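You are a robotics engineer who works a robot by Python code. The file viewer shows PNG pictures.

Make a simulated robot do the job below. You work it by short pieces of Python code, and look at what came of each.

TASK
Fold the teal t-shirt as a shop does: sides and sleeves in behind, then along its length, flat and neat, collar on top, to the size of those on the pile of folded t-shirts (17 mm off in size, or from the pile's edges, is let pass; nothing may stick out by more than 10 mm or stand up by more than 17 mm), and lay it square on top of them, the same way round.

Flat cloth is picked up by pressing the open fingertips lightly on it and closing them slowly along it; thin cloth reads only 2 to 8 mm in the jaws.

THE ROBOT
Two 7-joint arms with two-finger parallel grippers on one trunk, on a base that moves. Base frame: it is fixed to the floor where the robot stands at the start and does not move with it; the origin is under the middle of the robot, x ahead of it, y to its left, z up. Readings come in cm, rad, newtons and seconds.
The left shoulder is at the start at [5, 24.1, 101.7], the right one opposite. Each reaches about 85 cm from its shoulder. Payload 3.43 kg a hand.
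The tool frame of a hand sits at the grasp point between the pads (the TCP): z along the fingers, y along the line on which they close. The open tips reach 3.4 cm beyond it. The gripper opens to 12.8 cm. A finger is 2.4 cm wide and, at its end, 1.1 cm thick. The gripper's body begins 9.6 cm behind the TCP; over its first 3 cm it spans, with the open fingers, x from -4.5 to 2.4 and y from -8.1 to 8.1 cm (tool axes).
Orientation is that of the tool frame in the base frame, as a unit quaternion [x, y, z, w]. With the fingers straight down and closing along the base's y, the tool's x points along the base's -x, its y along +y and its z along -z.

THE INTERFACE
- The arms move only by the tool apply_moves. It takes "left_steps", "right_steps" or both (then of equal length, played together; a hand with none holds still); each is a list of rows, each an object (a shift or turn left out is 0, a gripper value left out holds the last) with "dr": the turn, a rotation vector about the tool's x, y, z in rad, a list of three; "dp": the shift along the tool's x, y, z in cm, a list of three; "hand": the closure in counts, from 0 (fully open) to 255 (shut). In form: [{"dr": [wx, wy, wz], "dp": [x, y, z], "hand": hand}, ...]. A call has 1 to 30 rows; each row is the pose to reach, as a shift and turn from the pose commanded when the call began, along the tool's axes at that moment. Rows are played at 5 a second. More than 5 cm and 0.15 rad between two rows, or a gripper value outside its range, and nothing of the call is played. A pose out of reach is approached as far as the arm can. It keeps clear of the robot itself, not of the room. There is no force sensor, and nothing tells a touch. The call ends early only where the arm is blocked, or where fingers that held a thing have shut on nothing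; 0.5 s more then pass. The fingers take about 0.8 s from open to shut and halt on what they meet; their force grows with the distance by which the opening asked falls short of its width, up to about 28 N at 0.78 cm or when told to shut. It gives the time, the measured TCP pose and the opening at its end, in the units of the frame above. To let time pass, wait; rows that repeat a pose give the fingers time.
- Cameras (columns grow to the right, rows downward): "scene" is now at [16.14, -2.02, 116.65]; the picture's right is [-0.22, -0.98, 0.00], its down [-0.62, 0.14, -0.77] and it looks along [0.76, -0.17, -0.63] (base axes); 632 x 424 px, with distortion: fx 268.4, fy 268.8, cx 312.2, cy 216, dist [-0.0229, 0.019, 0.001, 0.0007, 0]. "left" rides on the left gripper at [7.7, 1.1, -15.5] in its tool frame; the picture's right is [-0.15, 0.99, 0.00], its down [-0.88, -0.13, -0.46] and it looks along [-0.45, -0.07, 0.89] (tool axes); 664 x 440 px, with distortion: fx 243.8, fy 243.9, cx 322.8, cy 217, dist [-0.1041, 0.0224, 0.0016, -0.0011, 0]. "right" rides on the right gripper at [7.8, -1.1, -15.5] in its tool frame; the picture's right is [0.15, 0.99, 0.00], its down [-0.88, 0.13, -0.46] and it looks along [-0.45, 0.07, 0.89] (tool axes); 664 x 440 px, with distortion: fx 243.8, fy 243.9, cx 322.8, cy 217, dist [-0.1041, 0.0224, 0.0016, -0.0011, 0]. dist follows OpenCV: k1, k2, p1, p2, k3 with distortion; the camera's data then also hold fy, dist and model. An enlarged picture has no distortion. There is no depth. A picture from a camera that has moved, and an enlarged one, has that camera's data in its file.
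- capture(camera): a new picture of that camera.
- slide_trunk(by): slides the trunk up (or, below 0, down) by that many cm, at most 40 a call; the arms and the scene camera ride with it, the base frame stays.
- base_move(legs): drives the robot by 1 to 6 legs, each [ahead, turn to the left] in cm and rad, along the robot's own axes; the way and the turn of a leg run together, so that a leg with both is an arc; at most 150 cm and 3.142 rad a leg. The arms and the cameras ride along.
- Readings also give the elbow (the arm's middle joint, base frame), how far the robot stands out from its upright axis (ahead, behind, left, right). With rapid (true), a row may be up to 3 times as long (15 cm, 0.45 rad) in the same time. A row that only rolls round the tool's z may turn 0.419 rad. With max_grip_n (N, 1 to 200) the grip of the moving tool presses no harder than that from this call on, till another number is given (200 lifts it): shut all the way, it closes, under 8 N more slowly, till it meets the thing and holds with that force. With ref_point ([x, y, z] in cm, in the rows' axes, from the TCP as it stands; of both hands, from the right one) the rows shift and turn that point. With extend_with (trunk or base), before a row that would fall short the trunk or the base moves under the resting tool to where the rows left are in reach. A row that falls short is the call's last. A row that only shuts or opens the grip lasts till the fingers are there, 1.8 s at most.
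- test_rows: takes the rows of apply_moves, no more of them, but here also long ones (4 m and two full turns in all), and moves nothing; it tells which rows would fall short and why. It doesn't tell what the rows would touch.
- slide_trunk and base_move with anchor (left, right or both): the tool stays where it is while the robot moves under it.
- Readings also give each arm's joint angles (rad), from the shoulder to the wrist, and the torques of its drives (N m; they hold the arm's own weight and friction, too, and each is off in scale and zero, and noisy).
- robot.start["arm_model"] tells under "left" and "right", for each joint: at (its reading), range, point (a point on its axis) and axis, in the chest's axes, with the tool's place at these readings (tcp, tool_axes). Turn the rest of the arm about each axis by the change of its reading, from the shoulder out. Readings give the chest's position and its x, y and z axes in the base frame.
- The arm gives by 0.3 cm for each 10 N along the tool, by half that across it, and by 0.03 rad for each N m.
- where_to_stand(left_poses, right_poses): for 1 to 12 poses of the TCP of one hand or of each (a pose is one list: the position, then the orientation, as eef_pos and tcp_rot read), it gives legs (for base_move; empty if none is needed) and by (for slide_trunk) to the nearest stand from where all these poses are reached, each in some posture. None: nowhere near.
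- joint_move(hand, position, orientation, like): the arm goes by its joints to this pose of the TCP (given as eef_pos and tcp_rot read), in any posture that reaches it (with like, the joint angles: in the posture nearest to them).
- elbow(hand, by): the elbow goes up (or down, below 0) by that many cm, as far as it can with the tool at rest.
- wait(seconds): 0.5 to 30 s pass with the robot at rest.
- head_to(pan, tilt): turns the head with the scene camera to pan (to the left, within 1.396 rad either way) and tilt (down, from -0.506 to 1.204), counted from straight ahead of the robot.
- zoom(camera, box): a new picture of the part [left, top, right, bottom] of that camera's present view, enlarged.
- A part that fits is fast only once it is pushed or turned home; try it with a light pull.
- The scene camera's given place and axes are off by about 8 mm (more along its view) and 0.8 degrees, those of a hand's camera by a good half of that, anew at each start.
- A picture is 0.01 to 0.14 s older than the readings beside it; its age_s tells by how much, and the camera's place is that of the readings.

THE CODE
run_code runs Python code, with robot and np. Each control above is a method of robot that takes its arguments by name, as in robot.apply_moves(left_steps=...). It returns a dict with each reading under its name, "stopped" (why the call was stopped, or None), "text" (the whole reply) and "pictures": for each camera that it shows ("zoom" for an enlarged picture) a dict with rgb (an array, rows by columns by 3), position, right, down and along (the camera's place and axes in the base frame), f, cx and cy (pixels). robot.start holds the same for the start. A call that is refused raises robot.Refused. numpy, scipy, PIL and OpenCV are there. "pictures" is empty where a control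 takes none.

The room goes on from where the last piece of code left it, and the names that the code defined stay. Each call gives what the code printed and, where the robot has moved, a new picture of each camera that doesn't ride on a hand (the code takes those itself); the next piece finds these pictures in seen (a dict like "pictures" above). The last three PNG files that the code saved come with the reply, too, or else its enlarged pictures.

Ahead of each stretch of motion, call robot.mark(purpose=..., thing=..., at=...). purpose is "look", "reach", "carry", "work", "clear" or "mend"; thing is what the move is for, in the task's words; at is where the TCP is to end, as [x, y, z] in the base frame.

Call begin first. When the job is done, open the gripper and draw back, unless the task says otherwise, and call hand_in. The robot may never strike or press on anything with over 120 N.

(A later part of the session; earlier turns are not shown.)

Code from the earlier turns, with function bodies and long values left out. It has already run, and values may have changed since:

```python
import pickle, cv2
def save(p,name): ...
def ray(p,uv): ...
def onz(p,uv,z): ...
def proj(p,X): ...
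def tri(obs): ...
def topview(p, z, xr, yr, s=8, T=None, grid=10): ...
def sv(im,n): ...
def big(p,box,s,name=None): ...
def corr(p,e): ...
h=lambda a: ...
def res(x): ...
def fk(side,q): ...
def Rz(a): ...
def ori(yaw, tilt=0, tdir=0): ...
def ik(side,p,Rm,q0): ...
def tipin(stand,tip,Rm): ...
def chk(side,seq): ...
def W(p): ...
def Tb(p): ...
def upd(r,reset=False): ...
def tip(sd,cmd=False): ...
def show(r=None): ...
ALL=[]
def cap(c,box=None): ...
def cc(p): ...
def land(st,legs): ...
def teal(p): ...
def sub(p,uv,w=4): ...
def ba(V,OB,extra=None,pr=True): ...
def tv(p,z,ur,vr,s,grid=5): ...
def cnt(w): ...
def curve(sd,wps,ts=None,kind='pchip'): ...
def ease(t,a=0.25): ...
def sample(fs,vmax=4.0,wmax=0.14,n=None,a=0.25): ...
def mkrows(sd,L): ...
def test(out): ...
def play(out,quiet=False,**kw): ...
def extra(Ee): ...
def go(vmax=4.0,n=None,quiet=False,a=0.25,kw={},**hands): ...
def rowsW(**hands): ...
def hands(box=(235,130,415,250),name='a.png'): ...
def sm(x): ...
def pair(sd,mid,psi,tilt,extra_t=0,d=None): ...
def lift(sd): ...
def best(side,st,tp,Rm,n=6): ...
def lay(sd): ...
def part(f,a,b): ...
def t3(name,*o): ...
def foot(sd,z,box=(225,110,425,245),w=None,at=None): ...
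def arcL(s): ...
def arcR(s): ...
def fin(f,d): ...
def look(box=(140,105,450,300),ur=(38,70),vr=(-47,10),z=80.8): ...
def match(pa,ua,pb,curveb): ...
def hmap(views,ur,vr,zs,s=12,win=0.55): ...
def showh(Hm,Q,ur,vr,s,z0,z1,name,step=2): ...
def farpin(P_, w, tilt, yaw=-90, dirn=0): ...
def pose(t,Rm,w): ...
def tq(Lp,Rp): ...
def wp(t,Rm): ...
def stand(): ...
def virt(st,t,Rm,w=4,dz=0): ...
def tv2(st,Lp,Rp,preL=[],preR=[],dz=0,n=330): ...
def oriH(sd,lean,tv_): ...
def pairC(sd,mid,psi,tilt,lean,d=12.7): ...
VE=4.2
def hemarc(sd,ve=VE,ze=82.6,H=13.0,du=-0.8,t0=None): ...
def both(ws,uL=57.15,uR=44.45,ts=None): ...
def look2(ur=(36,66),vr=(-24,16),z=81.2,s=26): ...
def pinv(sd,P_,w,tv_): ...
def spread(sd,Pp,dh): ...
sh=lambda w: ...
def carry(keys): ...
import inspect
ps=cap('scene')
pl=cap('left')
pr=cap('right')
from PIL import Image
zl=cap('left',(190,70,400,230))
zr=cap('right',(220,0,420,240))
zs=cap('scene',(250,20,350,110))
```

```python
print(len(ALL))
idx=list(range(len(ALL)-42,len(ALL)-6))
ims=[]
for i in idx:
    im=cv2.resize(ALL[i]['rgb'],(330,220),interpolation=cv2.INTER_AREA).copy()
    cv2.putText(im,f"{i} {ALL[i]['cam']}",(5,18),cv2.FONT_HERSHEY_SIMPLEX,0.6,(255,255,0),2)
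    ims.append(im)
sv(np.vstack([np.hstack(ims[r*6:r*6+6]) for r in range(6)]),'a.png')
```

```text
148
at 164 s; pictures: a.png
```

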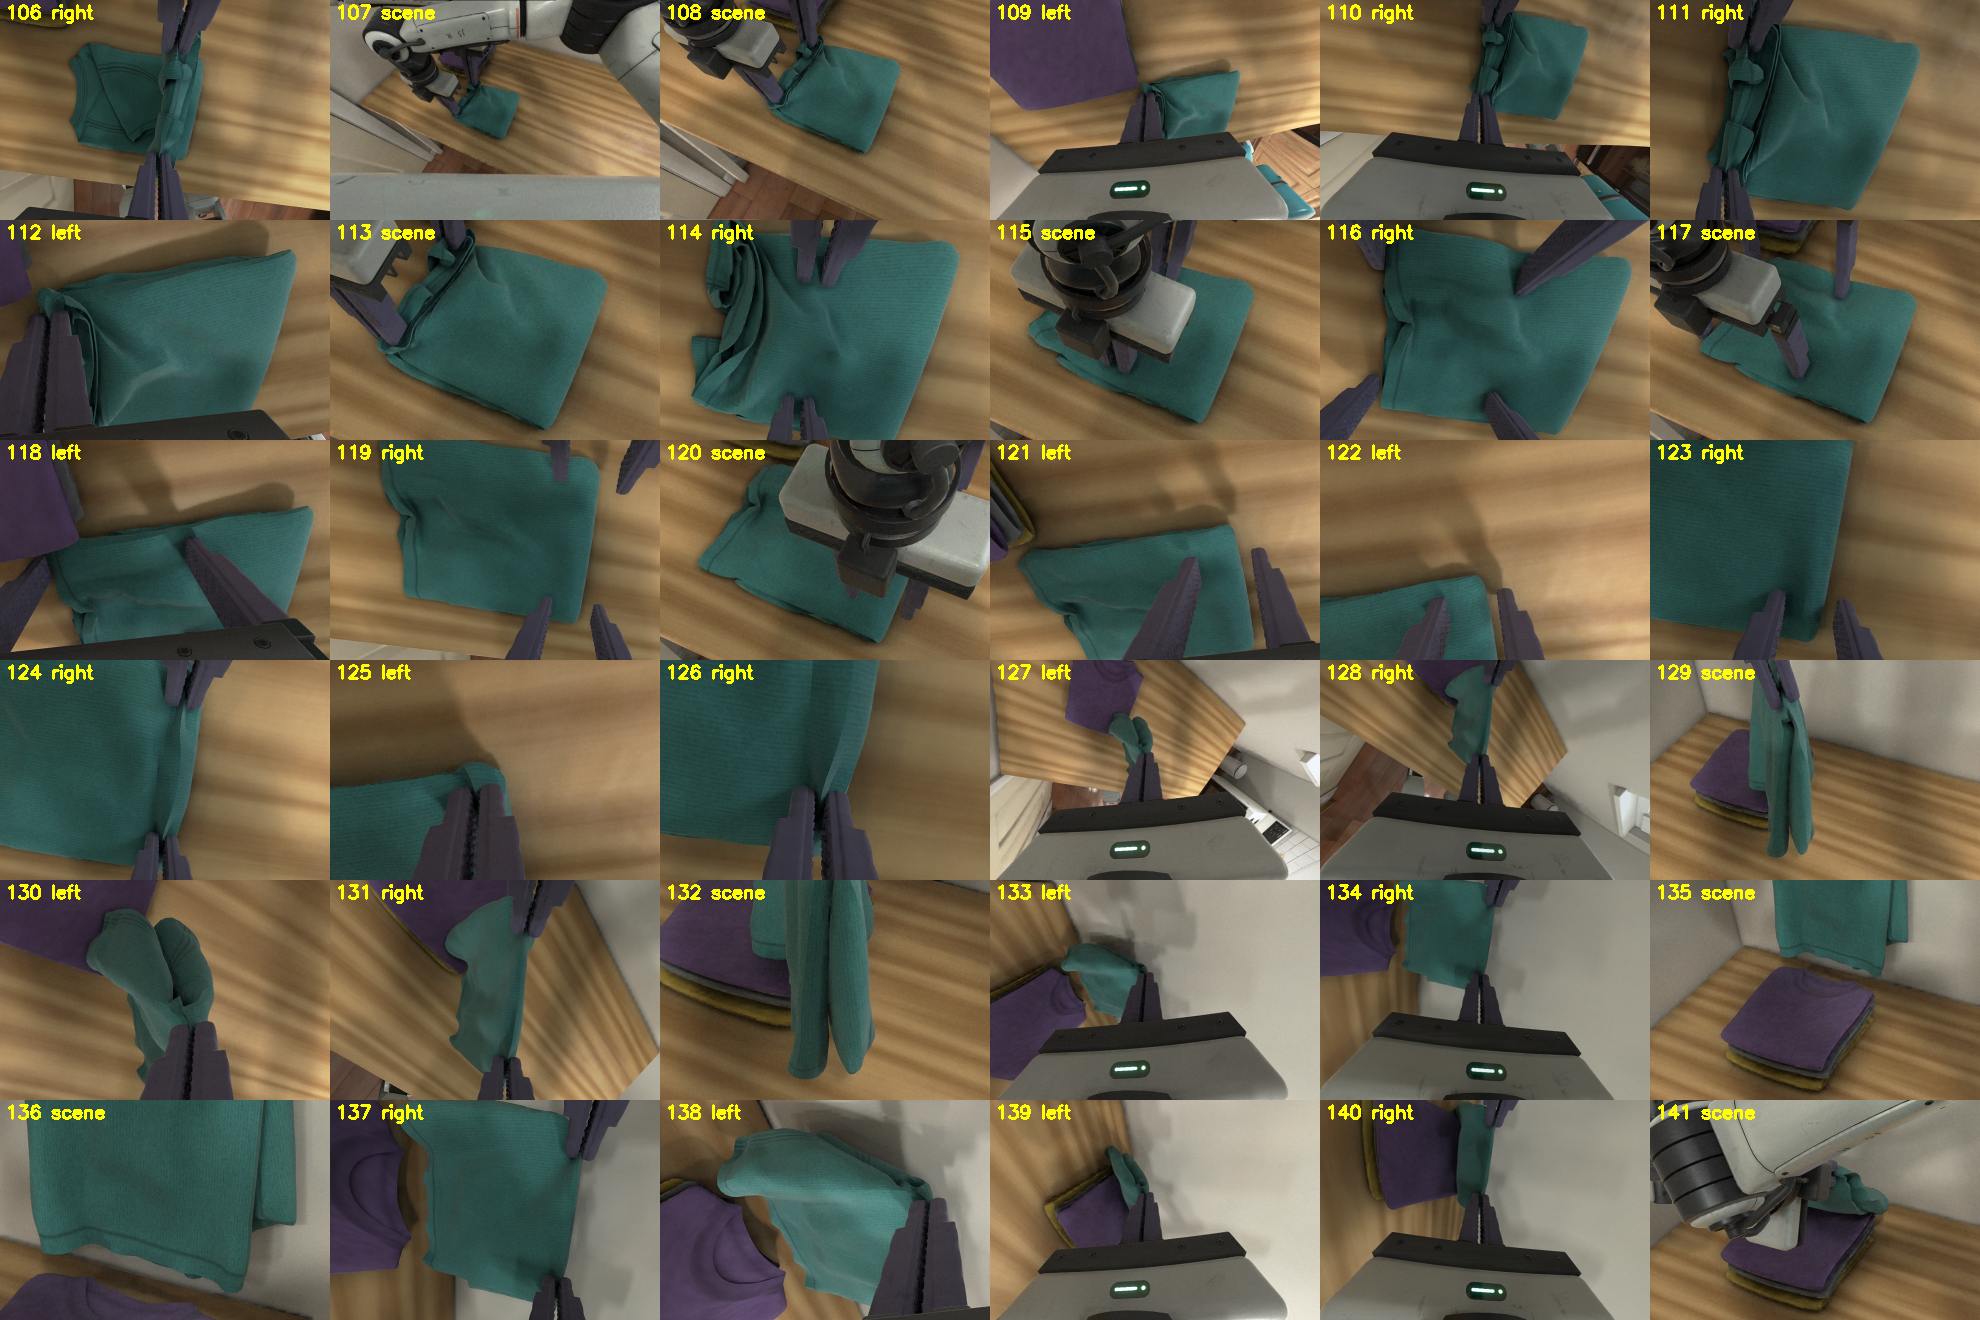

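```python
def mont(idx,name,nc=2,sz=(830,550),gain=1.0):
    ims=[]
    for i in idx:
        im=cv2.resize(ALL[i]['rgb'],sz,interpolation=cv2.INTER_CUBIC)
        im=np.clip(im.astype(float)*gain,0,255).astype(np.uint8).copy()
        cv2.putText(im,f"{i} {ALL[i]['cam']}",(5,22),cv2.FONT_HERSHEY_SIMPLEX,0.8,(255,255,0),2);ims.append(im)
    sv(np.vstack([np.hstack(ims[r*nc:r*nc+nc]) for r in range(len(idx)//nc)]),name)
mont([130,131,138,137],'a.png',gain=1.4)
mont([129,132,135,136],'b.png',gain=1.4)
mont([106,114,119,116],'c.png',gain=1.4)
```

```text
at 164 s; pictures: a.png, b.png, c.png
```

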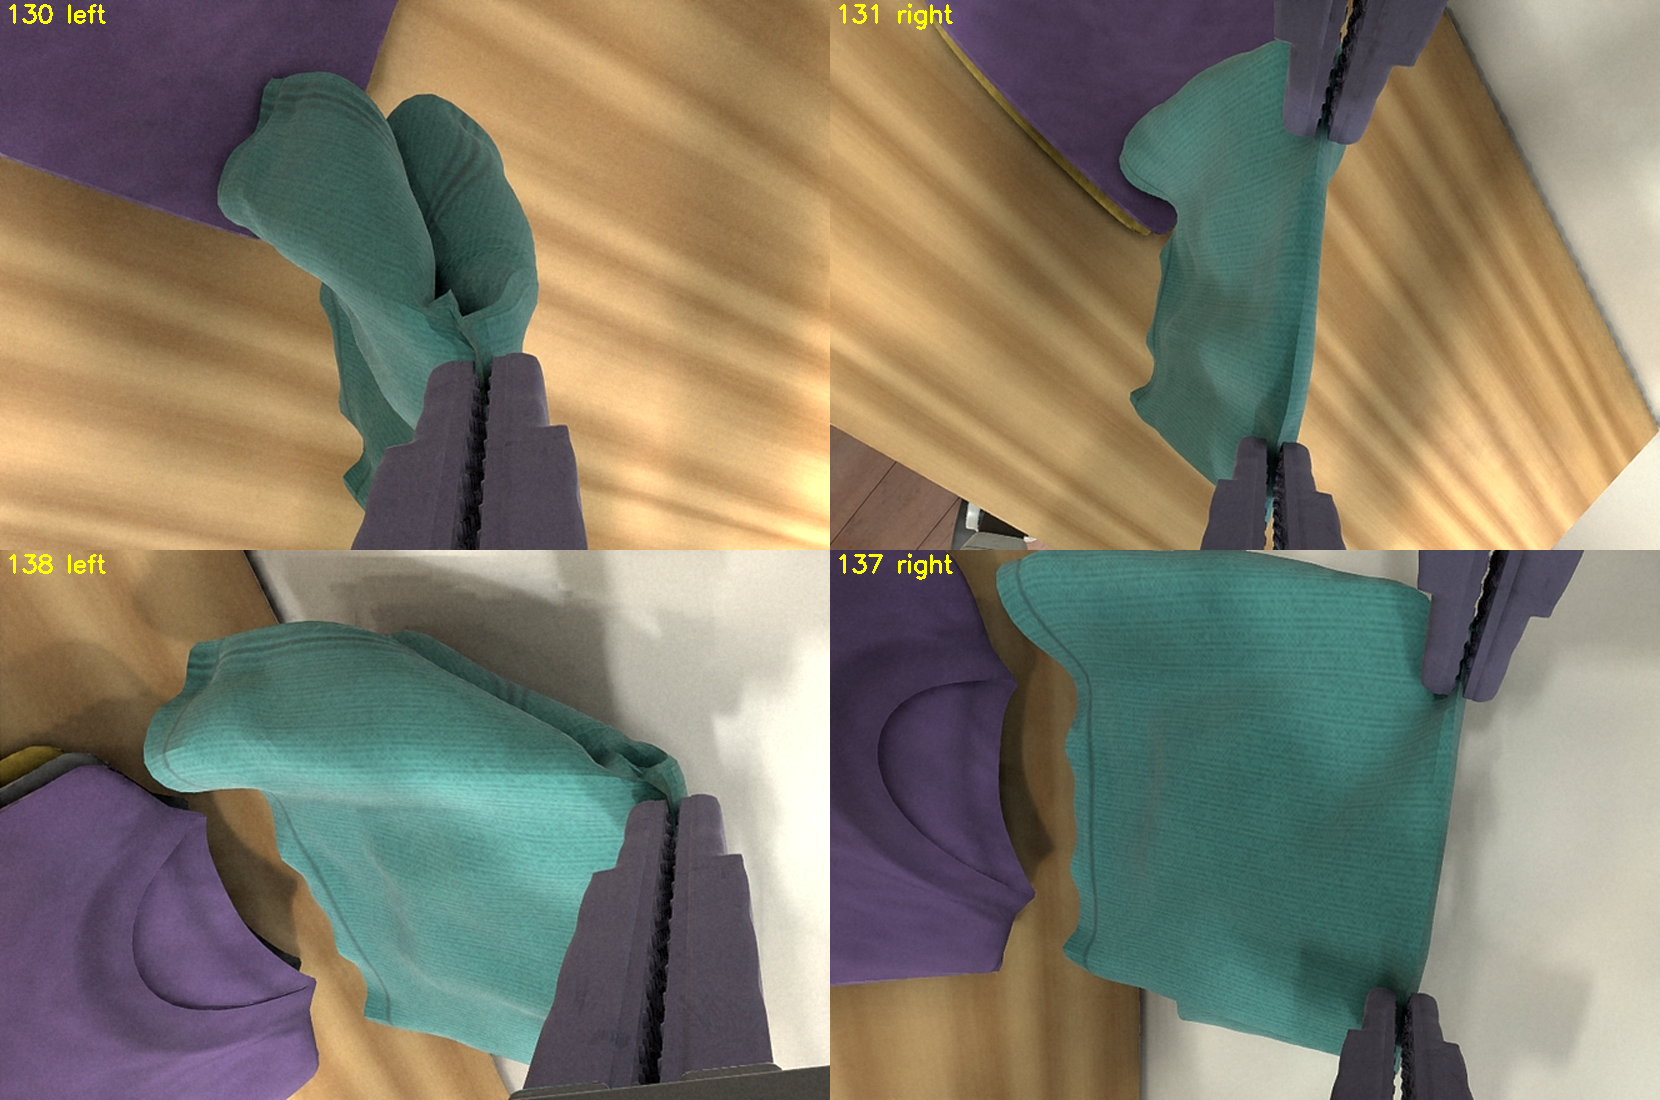

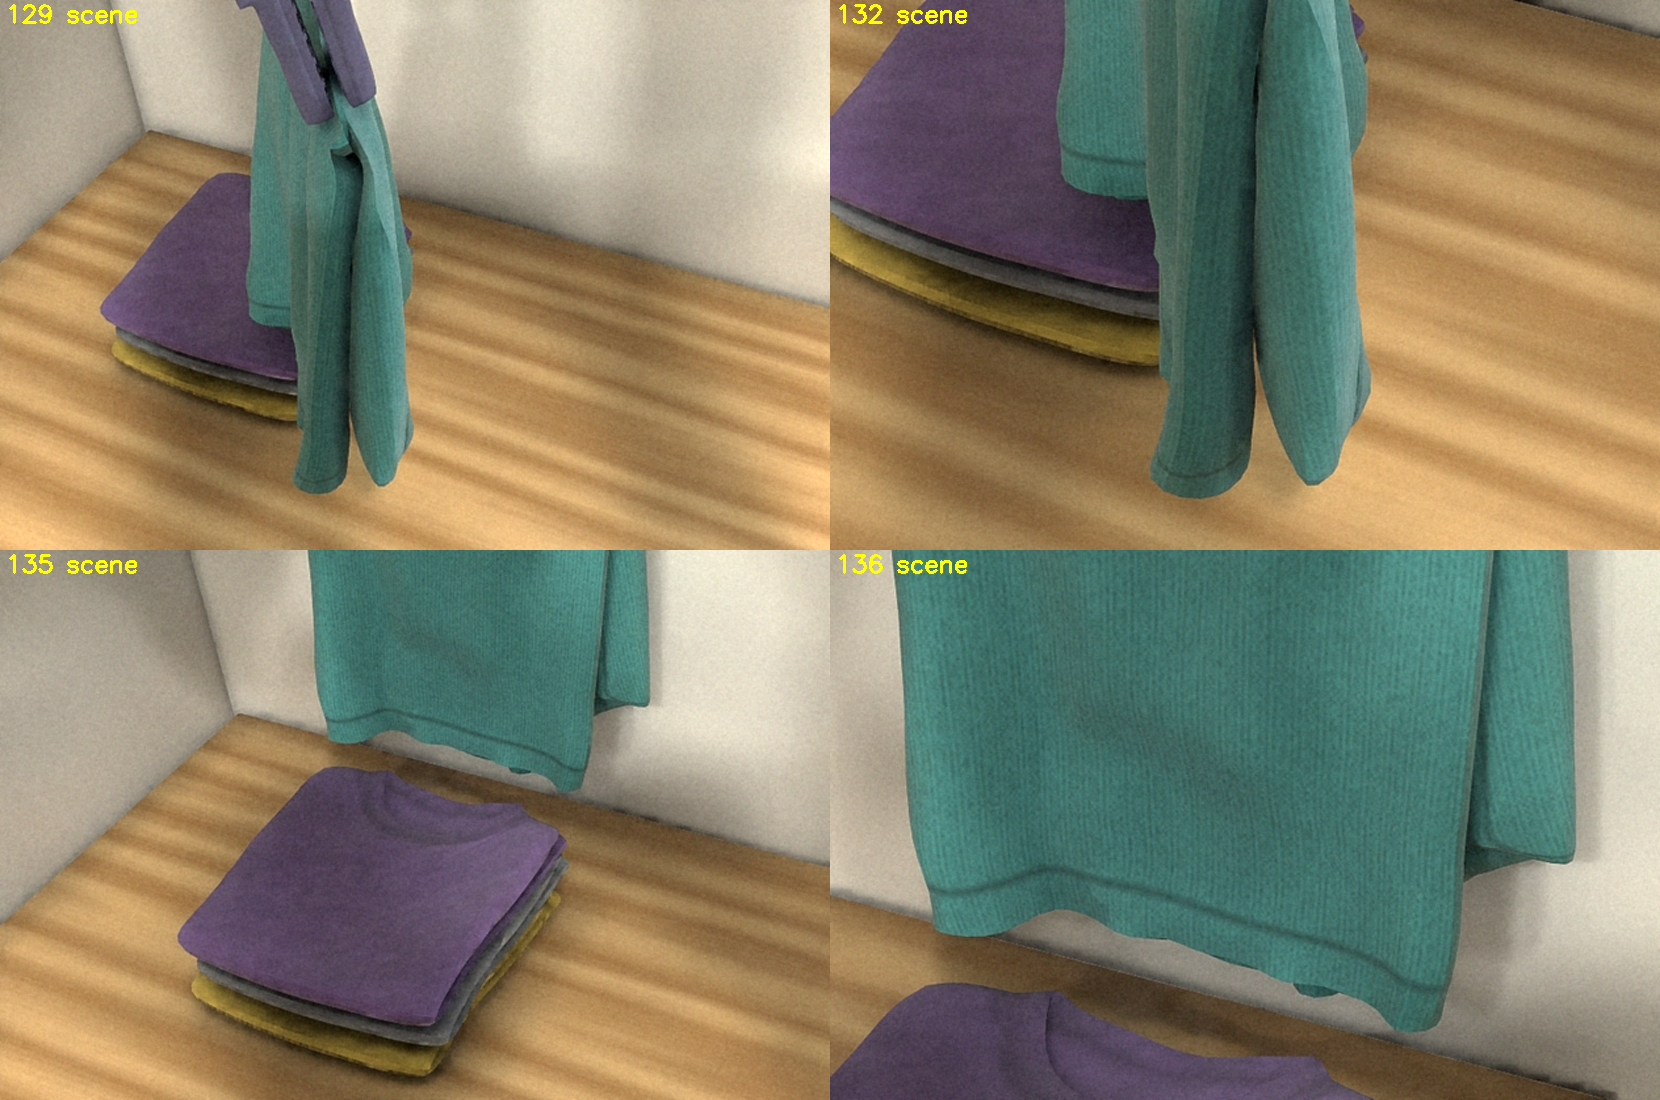

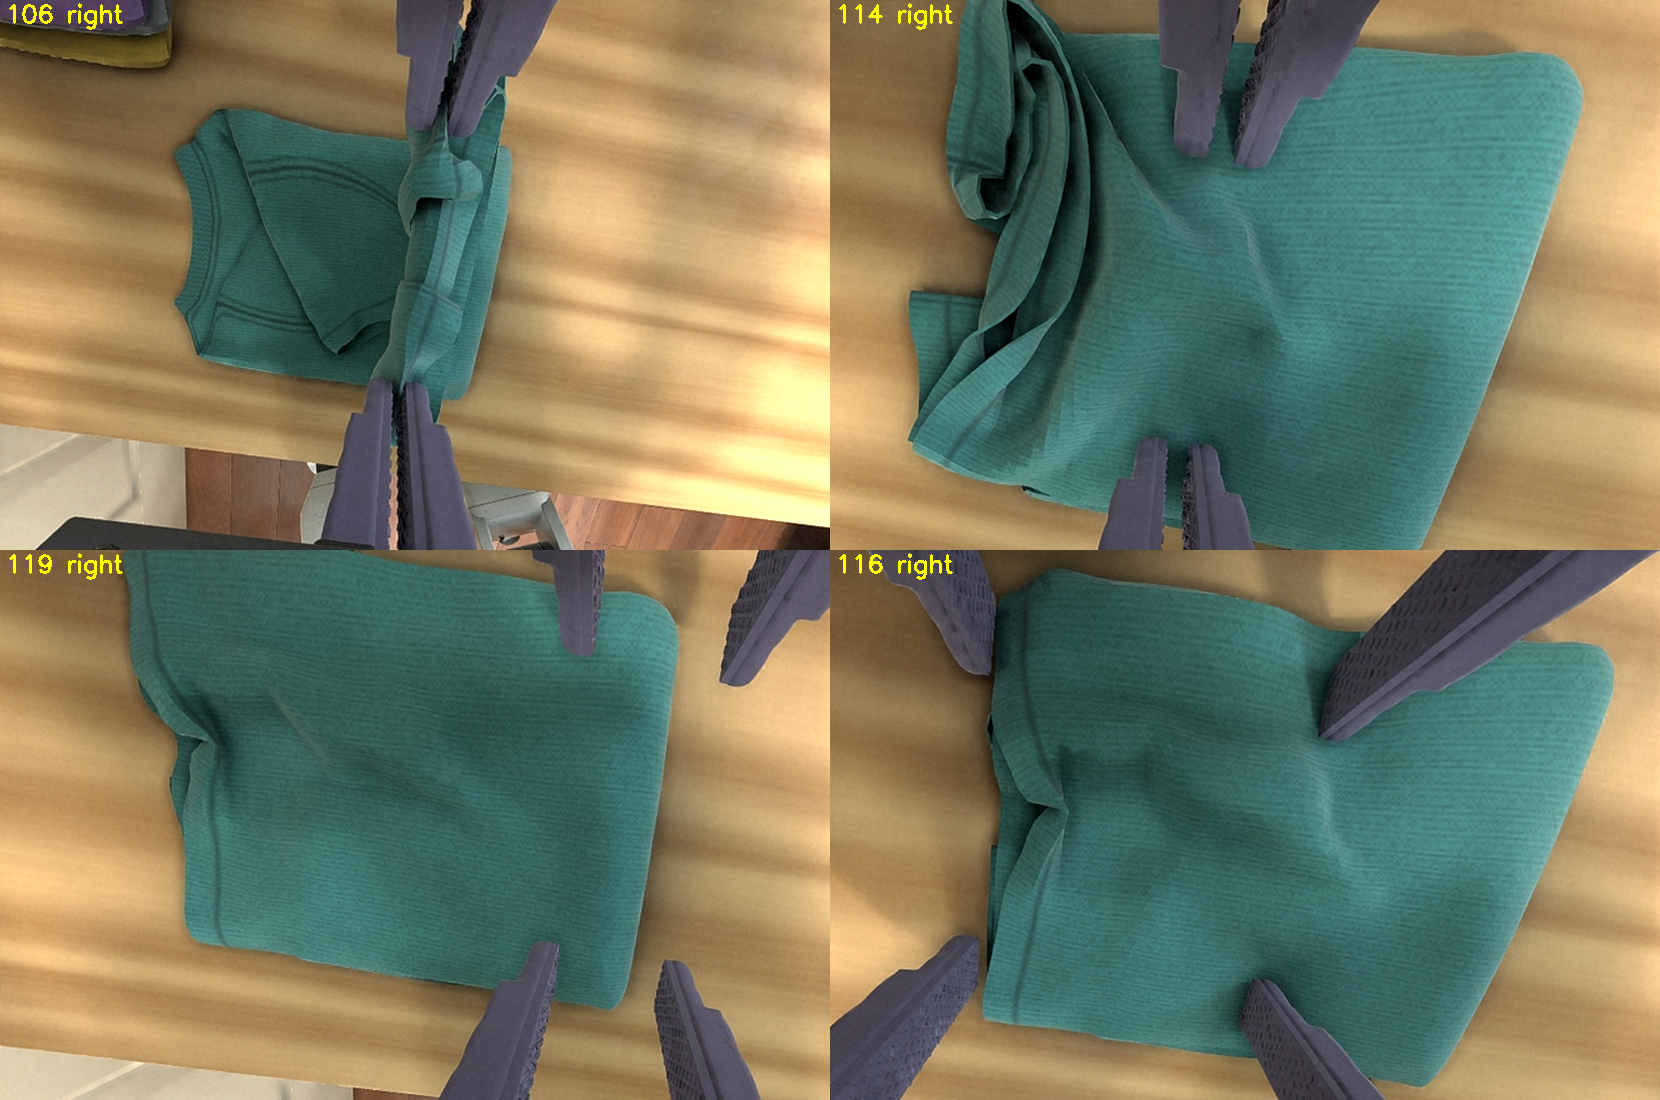

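```python
for i in range(60,148):
    p=ALL[i]
    if p['cam']=='scene': print(i,Tb(p['position']).round(1),np.round(p['f']),end=' | ')
print()
g=globals()
for k in sorted(g):
    if k[0]=='K' and isinstance(g[k],list): print(k,g[k])
print([k for k in g if not k.startswith('_')])
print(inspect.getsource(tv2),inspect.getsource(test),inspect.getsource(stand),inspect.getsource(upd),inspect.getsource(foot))
```

```text
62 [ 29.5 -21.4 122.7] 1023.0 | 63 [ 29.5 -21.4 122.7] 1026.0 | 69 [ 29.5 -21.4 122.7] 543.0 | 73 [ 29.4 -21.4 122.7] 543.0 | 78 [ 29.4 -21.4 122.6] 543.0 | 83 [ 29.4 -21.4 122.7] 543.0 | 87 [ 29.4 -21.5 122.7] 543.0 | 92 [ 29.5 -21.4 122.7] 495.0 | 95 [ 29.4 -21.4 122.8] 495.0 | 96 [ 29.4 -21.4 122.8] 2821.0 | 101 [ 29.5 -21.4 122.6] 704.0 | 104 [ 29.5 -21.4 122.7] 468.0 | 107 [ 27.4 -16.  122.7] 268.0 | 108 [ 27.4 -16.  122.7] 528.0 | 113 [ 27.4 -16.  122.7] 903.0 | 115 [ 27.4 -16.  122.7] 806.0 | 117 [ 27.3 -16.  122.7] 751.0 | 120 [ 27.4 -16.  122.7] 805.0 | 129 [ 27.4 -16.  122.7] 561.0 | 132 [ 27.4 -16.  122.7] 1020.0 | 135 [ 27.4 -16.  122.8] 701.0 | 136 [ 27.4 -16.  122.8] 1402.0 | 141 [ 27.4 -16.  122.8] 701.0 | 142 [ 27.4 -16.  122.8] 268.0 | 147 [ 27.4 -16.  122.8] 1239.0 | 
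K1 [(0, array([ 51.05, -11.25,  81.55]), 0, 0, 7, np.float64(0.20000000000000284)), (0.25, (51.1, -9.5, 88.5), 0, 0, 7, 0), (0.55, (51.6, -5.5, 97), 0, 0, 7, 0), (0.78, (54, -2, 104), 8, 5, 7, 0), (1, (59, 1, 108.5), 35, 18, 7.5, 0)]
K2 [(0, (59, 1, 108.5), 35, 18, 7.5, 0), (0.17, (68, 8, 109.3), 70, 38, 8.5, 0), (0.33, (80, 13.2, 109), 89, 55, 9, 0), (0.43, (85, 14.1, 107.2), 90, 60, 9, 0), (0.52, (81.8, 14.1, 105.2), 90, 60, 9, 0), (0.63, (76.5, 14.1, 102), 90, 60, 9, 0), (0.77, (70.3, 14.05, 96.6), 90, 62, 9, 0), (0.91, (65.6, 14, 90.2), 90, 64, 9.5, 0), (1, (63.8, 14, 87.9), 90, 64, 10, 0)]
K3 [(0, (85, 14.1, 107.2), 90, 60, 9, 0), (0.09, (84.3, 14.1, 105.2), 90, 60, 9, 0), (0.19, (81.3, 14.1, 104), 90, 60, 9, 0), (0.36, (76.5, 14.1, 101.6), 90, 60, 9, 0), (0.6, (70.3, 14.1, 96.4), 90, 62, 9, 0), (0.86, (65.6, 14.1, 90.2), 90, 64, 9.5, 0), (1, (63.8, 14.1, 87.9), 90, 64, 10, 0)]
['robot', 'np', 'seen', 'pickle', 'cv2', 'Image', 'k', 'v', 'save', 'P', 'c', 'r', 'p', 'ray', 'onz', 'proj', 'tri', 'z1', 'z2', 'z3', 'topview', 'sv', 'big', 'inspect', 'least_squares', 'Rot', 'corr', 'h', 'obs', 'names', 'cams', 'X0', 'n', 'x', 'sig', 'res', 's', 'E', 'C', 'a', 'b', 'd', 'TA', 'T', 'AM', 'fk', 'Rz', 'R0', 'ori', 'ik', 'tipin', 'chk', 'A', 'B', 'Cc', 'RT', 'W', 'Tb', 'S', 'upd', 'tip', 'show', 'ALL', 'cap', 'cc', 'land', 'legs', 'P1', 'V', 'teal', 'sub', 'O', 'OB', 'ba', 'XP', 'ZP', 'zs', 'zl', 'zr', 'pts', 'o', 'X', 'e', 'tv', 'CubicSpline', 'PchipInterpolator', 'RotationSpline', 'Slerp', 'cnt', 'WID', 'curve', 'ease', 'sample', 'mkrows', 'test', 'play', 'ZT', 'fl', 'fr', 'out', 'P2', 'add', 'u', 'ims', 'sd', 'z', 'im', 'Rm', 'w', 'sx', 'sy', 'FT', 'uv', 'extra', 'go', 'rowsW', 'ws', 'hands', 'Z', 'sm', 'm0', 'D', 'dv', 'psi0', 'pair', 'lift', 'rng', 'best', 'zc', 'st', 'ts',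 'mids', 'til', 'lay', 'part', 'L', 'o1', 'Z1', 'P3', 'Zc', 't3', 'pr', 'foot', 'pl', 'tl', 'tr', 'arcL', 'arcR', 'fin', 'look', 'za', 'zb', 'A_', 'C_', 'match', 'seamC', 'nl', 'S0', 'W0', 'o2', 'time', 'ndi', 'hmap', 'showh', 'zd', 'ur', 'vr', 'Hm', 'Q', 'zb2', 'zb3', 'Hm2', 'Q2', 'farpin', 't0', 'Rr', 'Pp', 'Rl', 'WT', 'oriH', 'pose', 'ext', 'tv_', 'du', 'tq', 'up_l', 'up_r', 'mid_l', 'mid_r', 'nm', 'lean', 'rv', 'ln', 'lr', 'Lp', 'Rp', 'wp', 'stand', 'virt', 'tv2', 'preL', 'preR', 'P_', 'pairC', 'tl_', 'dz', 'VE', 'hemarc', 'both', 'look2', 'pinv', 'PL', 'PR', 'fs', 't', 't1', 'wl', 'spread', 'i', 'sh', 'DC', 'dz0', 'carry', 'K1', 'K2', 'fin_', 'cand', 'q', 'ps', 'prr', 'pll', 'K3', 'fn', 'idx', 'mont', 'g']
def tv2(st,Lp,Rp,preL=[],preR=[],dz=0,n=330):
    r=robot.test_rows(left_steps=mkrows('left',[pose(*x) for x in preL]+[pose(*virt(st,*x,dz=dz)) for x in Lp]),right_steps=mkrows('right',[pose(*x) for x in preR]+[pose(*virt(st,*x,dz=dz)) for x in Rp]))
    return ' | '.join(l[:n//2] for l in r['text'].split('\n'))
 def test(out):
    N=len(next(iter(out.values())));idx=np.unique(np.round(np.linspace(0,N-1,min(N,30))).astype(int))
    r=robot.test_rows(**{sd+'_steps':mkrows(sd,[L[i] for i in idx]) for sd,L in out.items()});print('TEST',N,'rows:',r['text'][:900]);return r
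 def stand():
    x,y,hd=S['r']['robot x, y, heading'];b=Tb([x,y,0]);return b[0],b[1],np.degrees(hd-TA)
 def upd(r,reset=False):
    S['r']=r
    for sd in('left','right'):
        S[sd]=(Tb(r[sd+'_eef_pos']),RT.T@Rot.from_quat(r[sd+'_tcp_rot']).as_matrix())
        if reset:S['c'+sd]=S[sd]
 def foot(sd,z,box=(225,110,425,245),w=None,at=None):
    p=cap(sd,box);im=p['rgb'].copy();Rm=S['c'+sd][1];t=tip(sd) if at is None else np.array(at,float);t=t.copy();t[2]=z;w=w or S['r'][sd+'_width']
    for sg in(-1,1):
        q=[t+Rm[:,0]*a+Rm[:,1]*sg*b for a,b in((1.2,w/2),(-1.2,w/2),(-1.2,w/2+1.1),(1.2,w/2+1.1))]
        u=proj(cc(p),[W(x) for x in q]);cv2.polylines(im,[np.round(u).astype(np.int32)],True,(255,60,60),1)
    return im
at 164 s; pictures: none, as the robot has not moved
```

```python
ims=[]
idx=list(range(70,106))
for i in idx:
    im=np.clip(cv2.resize(ALL[i]['rgb'],(330,220),interpolation=cv2.INTER_AREA)*1.3,0,255).astype(np.uint8).copy()
    cv2.putText(im,f"{i} {ALL[i]['cam']}",(5,18),cv2.FONT_HERSHEY_SIMPLEX,0.6,(255,255,0),2)
    ims.append(im)
sv(np.vstack([np.hstack(ims[r*6:r*6+6]) for r in range(6)]),'a.png')
sv(tv(ALL[95],80.6,(34,62),(-42,14),26),'b.png')
print(VE)
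```

```text
4.2
at 164 s; pictures: a.png, b.png
```

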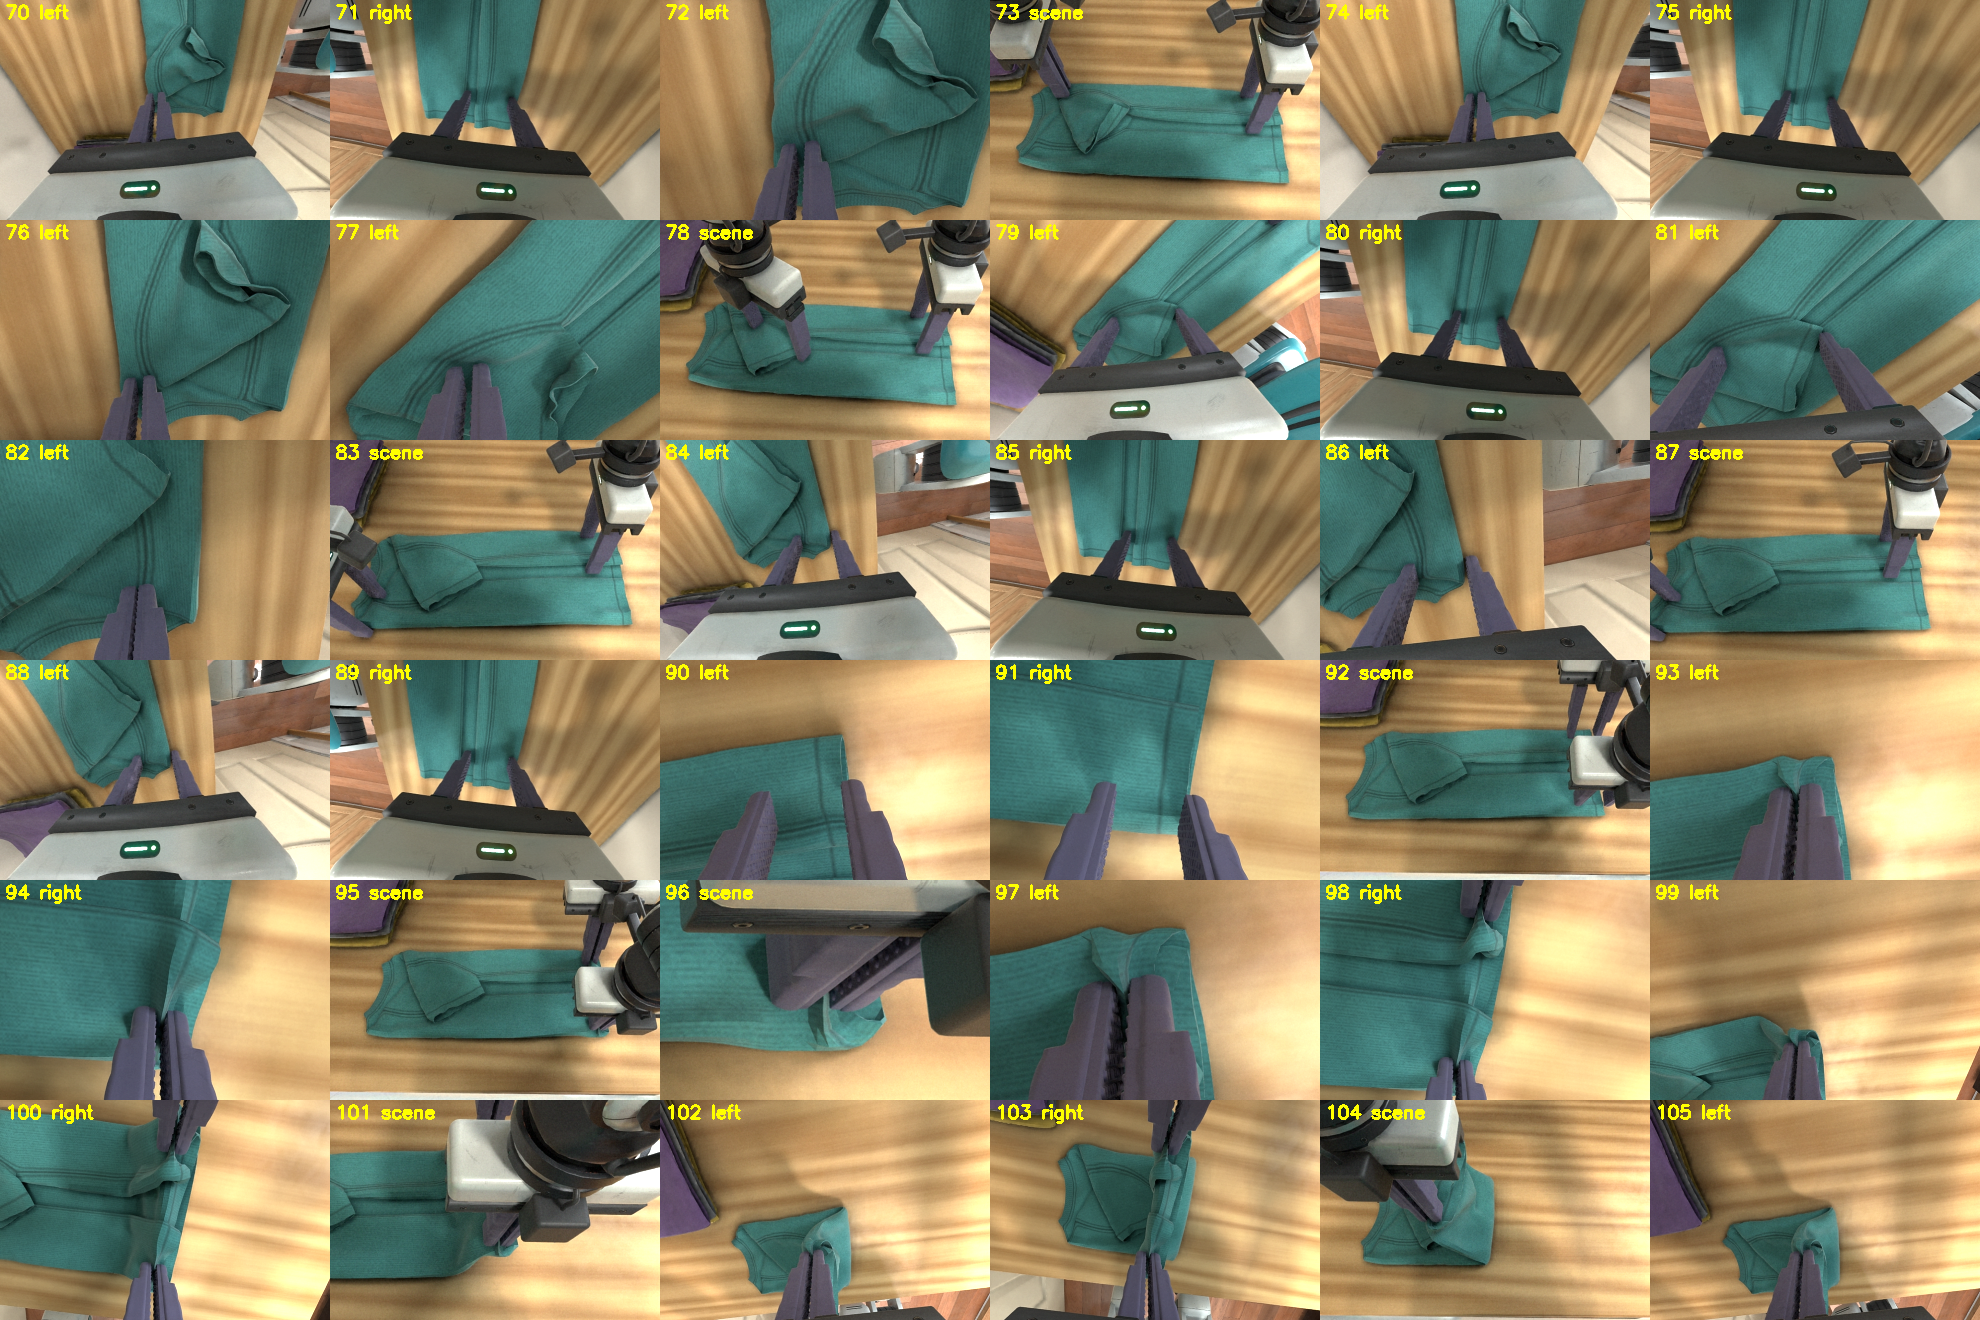

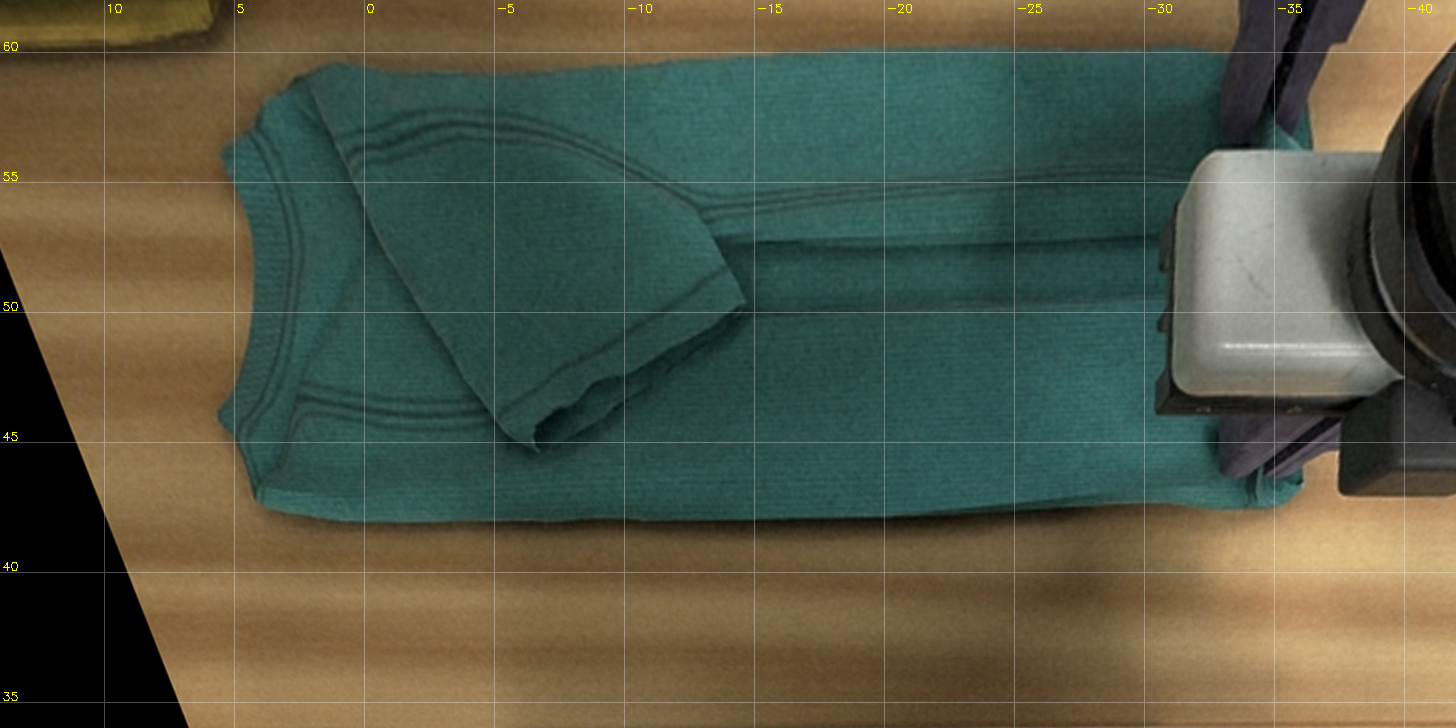

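```python
def rearcov(p):
    pts=[W([u,v,0]) for u in(-30,-45,-60) for v in(-55,-40,-25,-10,5)]
    X=np.array(pts)-p['position'];c=X@p['along']/np.linalg.norm(X,axis=1)
    uv=proj(p,pts);H_,W_=p['rgb'].shape[:2]
    ok=(c>0.45)&(uv[:,0]>0)&(uv[:,0]<W_)&(uv[:,1]>0)&(uv[:,1]<(H_*0.66 if p['cam']!='scene' and p['f']<250 else H_))
    return ok.sum()
cov=[(rearcov(p),i) for i,p in enumerate(ALL)];cov.sort(reverse=True);print(cov[:14])
ims=[]
for n_,i in cov[:6]:
    p=ALL[i];im=np.clip(cv2.resize(p['rgb'],None,fx=1.4,fy=1.4,interpolation=cv2.INTER_CUBIC)*1.2,0,255).astype(np.uint8)[:590,:880].copy()
    for u in(-15,-30,-45,-60,-80):
        for v in(-55,-25,5):
            X=W([u,v,0]);d=X-p['position']
            if d@p['along']/np.linalg.norm(d)>0.45:
                q=(proj(p,[X])[0]*1.4).astype(int);cv2.circle(im,tuple(int(a) for a in q),3,(255,255,0),-1);cv2.putText(im,f"{u},{v}",(int(q[0])+3,int(q[1])),cv2.FONT_HERSHEY_SIMPLEX,0.4,(255,255,0),1)
    cv2.putText(im,f"{i}",(5,22),cv2.FONT_HERSHEY_SIMPLEX,0.8,(255,255,0),2);ims.append(im)
sv(np.vstack([np.hstack(ims[r*2:r*2+2]) for r in range(3)]),'a.png')
print(robot.start['text'][:1500])
```

```text
[(np.int64(15), 118), (np.int64(15), 105), (np.int64(15), 102), (np.int64(15), 81), (np.int64(14), 109), (np.int64(14), 79), (np.int64(13), 112), (np.int64(12), 89), (np.int64(12), 85), (np.int64(12), 80), (np.int64(12), 75), (np.int64(12), 71), (np.int64(11), 121), (np.int64(10), 127)]
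t: 0.0
left_eef_pos: [28.41, 11.19, 109.04]
left_tcp_rot: [-0.002, 1.0, 0.0, -0.001]
left_width: 12.8
left_joint angles: [2.669, 0.546, -1.787, 1.806, -0.583, 1.738, -1.897]
left_joint torques: [6.73, -0.43, 3.7, -4.32, 0.0, 0.0, -0.02]
left_elbow: [17.9, 38.6, 126.0]
right_eef_pos: [34.02, -15.17, 103.42]
right_tcp_rot: [0.0, 1.0, 0.001, 0.001]
right_width: 12.8
right_joint angles: [2.491, 0.665, -1.82, 1.868, -0.796, 1.698, -1.981]
right_joint torques: [8.47, -3.09, 4.44, -4.06, 0.0, 0.13, -0.02]
right_elbow: [20.9, -41.7, 121.8]
trunk travel left (down, up): [-18.8, 21.3]
robot x, y, heading: [-0.21, 0.07, -0.001]
stands out: [38.0, 28.0, 45.0, 48.0]
chest position: [0.0, 0.0, 101.72]
chest axes: [[1.0, 0.0, 0.0], [0.0, 1.0, 0.0], [0.0, 0.0, 1.0]]
head pan, tilt: [-0.218, 0.686]
at 164 s; pictures: a.png
```

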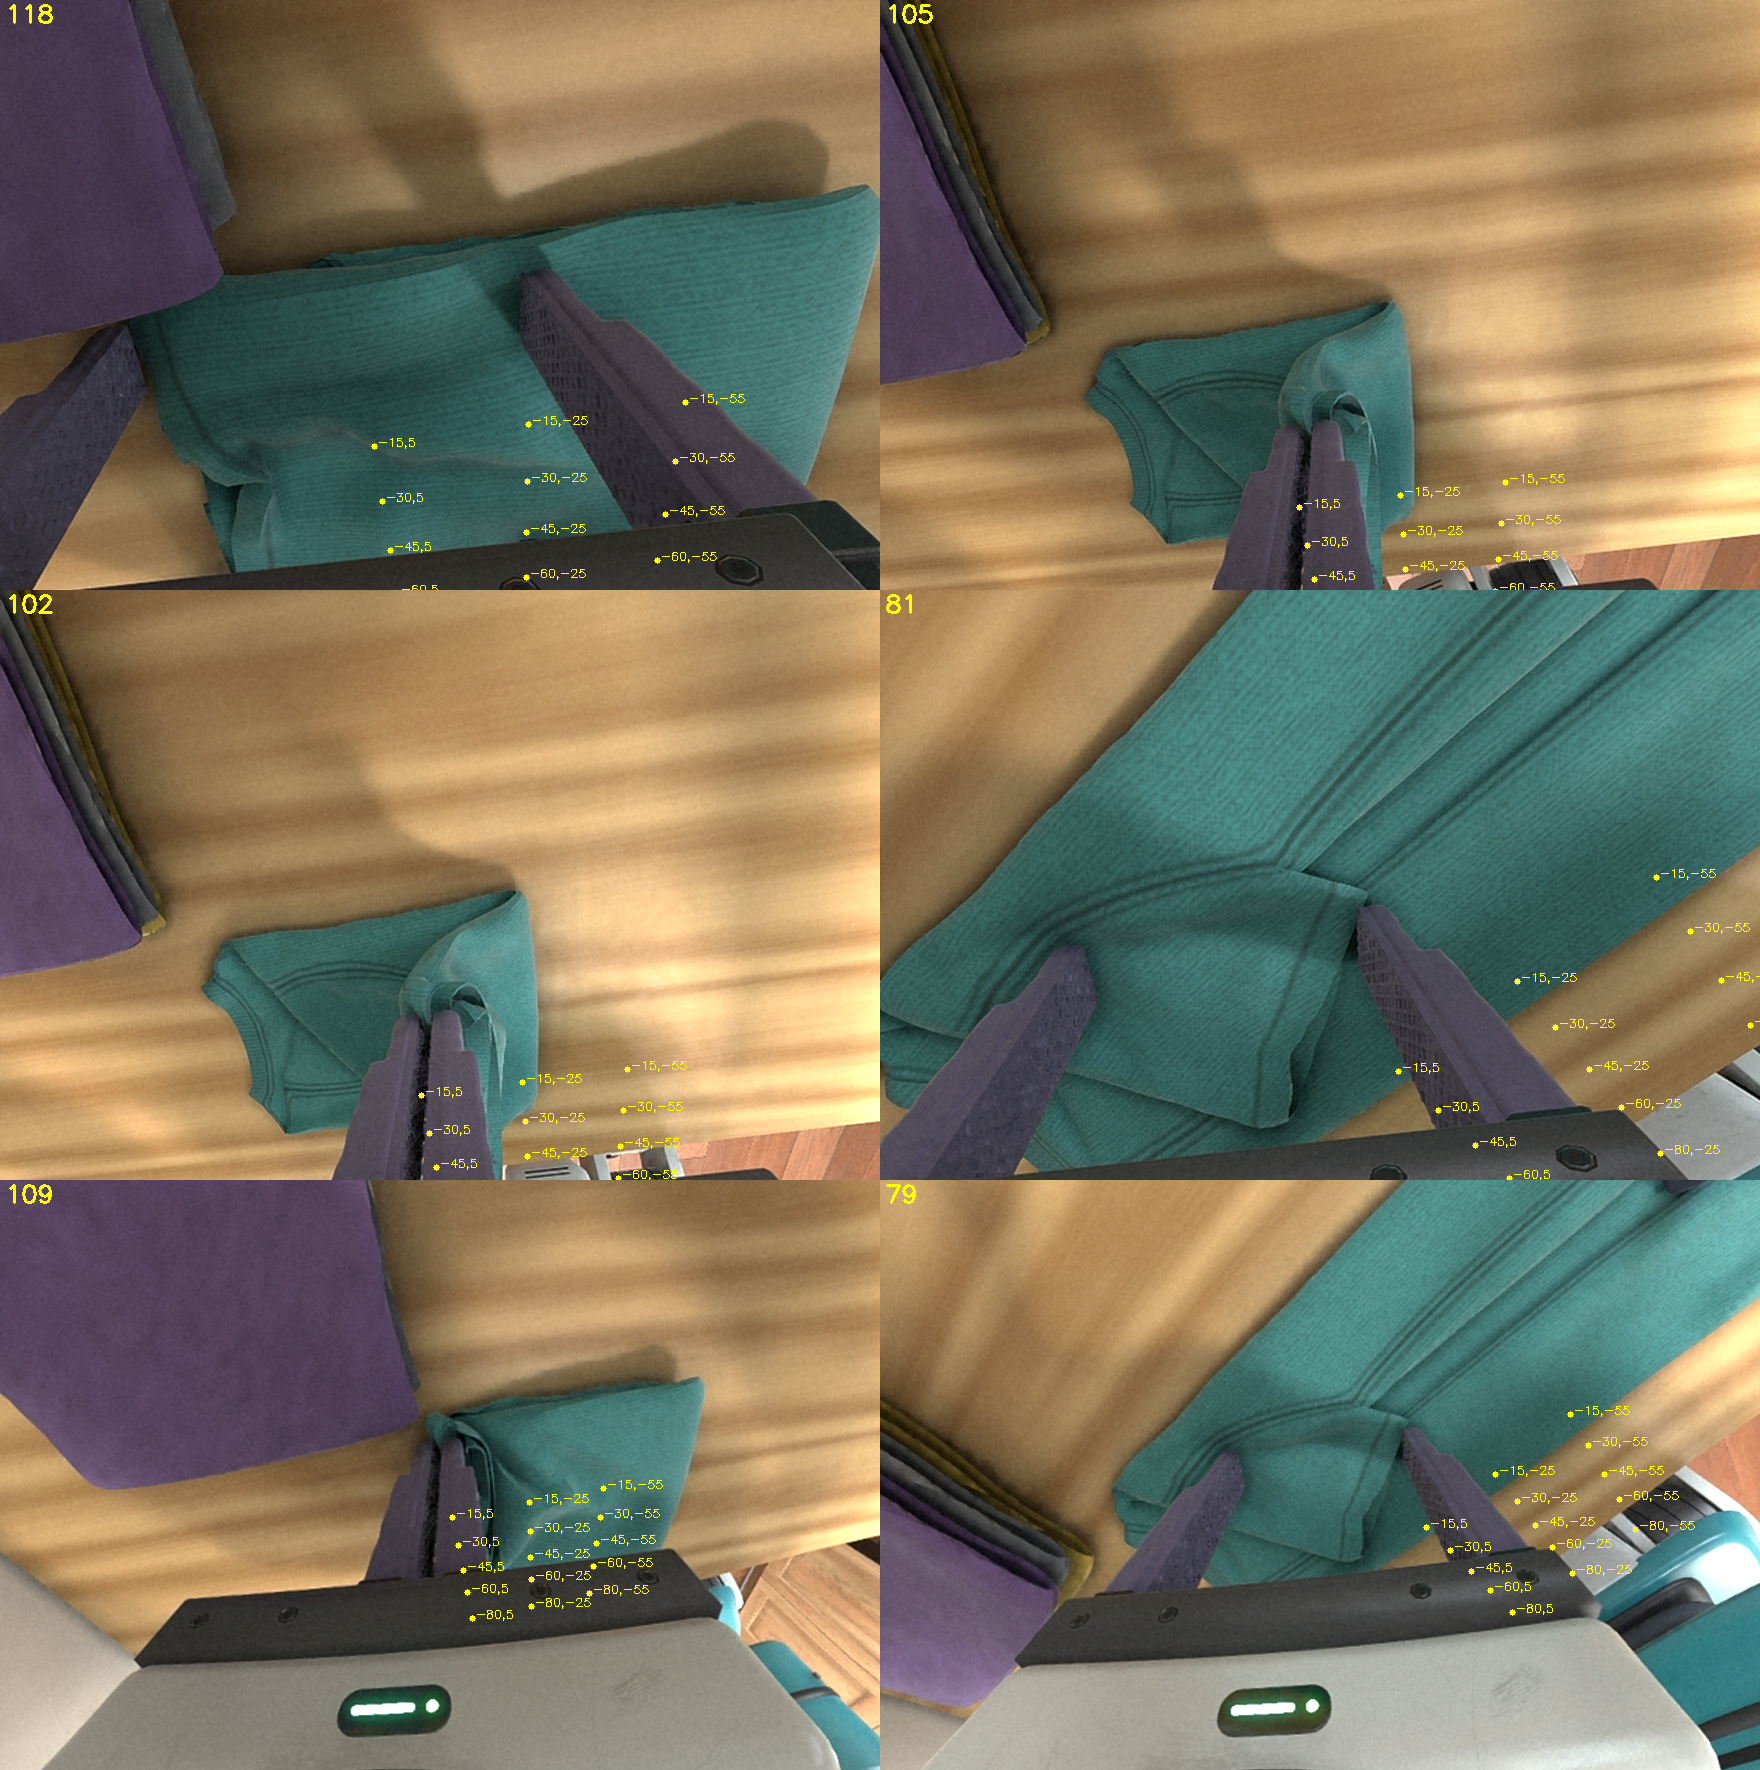

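```python
ims=[]
for i in (127,128,110,106):
    p=ALL[i];im=np.clip(cv2.resize(p['rgb'],None,fx=1.4,fy=1.4,interpolation=cv2.INTER_CUBIC)*1.25,0,255).astype(np.uint8)[:590,:900].copy()
    for u in(-15,-45,-80,-130):
        for v in(-100,-55,-25,5):
            X=W([u,v,0]);d=X-p['position']
            if d@p['along']/np.linalg.norm(d)>0.45:
                q=(proj(p,[X])[0]*1.4).astype(int);cv2.circle(im,tuple(int(a) for a in q),3,(255,255,0),-1);cv2.putText(im,f"{u},{v}",(int(q[0])+3,int(q[1])),cv2.FONT_HERSHEY_SIMPLEX,0.4,(255,255,0),1)
    cv2.putText(im,f"{i}",(5,22),cv2.FONT_HERSHEY_SIMPLEX,0.8,(255,255,0),2);ims.append(im)
sv(np.vstack([np.hstack(ims[r*2:r*2+2]) for r in range(2)]),'a.png')
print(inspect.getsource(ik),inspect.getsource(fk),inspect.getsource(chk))
for sd in ('left','right'):
    print(sd,[(j['range'],np.round(j['point'],1).tolist()) for j in robot.start['arm_model'][sd]['joints']] if 'joints' in robot.start['arm_model'][sd] else robot.start['arm_model'][sd])
```

```text
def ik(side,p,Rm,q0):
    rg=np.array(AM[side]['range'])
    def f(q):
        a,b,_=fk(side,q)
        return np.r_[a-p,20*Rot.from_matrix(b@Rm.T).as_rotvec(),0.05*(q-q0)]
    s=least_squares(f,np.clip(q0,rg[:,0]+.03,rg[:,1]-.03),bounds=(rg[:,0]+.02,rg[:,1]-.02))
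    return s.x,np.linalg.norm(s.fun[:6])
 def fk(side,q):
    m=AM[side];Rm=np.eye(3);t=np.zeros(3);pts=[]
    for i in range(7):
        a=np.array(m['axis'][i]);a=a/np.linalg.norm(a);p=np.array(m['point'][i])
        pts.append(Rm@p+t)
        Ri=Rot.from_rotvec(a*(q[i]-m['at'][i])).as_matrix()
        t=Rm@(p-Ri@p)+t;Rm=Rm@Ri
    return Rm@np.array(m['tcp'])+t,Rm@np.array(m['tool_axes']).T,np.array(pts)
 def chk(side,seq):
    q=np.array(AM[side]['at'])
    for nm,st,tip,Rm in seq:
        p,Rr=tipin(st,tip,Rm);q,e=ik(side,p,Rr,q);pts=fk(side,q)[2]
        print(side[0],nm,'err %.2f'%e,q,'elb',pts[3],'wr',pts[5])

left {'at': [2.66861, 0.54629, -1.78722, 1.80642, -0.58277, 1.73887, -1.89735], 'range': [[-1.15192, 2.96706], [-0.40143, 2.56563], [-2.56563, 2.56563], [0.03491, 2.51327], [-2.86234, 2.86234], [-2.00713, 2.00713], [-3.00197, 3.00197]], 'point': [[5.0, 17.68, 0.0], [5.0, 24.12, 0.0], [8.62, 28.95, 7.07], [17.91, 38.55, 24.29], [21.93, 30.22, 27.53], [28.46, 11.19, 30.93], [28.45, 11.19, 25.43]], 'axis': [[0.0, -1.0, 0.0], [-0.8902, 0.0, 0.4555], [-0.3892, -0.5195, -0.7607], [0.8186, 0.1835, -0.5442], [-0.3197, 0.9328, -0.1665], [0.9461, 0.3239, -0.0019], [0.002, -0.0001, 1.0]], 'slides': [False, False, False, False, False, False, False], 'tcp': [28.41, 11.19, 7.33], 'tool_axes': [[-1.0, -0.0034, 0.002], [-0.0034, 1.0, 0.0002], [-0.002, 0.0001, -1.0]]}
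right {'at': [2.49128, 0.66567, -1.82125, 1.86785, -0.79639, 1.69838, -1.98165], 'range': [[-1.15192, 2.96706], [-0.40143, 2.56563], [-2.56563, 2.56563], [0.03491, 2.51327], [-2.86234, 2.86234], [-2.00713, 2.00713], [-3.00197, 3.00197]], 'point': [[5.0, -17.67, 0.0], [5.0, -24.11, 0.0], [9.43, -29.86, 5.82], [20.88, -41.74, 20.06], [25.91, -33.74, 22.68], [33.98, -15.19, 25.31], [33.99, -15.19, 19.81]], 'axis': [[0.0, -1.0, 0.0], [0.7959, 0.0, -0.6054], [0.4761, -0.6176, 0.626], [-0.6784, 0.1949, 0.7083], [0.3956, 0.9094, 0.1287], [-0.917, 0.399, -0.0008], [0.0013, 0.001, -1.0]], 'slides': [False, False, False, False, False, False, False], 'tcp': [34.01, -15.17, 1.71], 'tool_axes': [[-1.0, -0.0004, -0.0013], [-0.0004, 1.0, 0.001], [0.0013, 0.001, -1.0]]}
at 164 s; pictures: a.png
```

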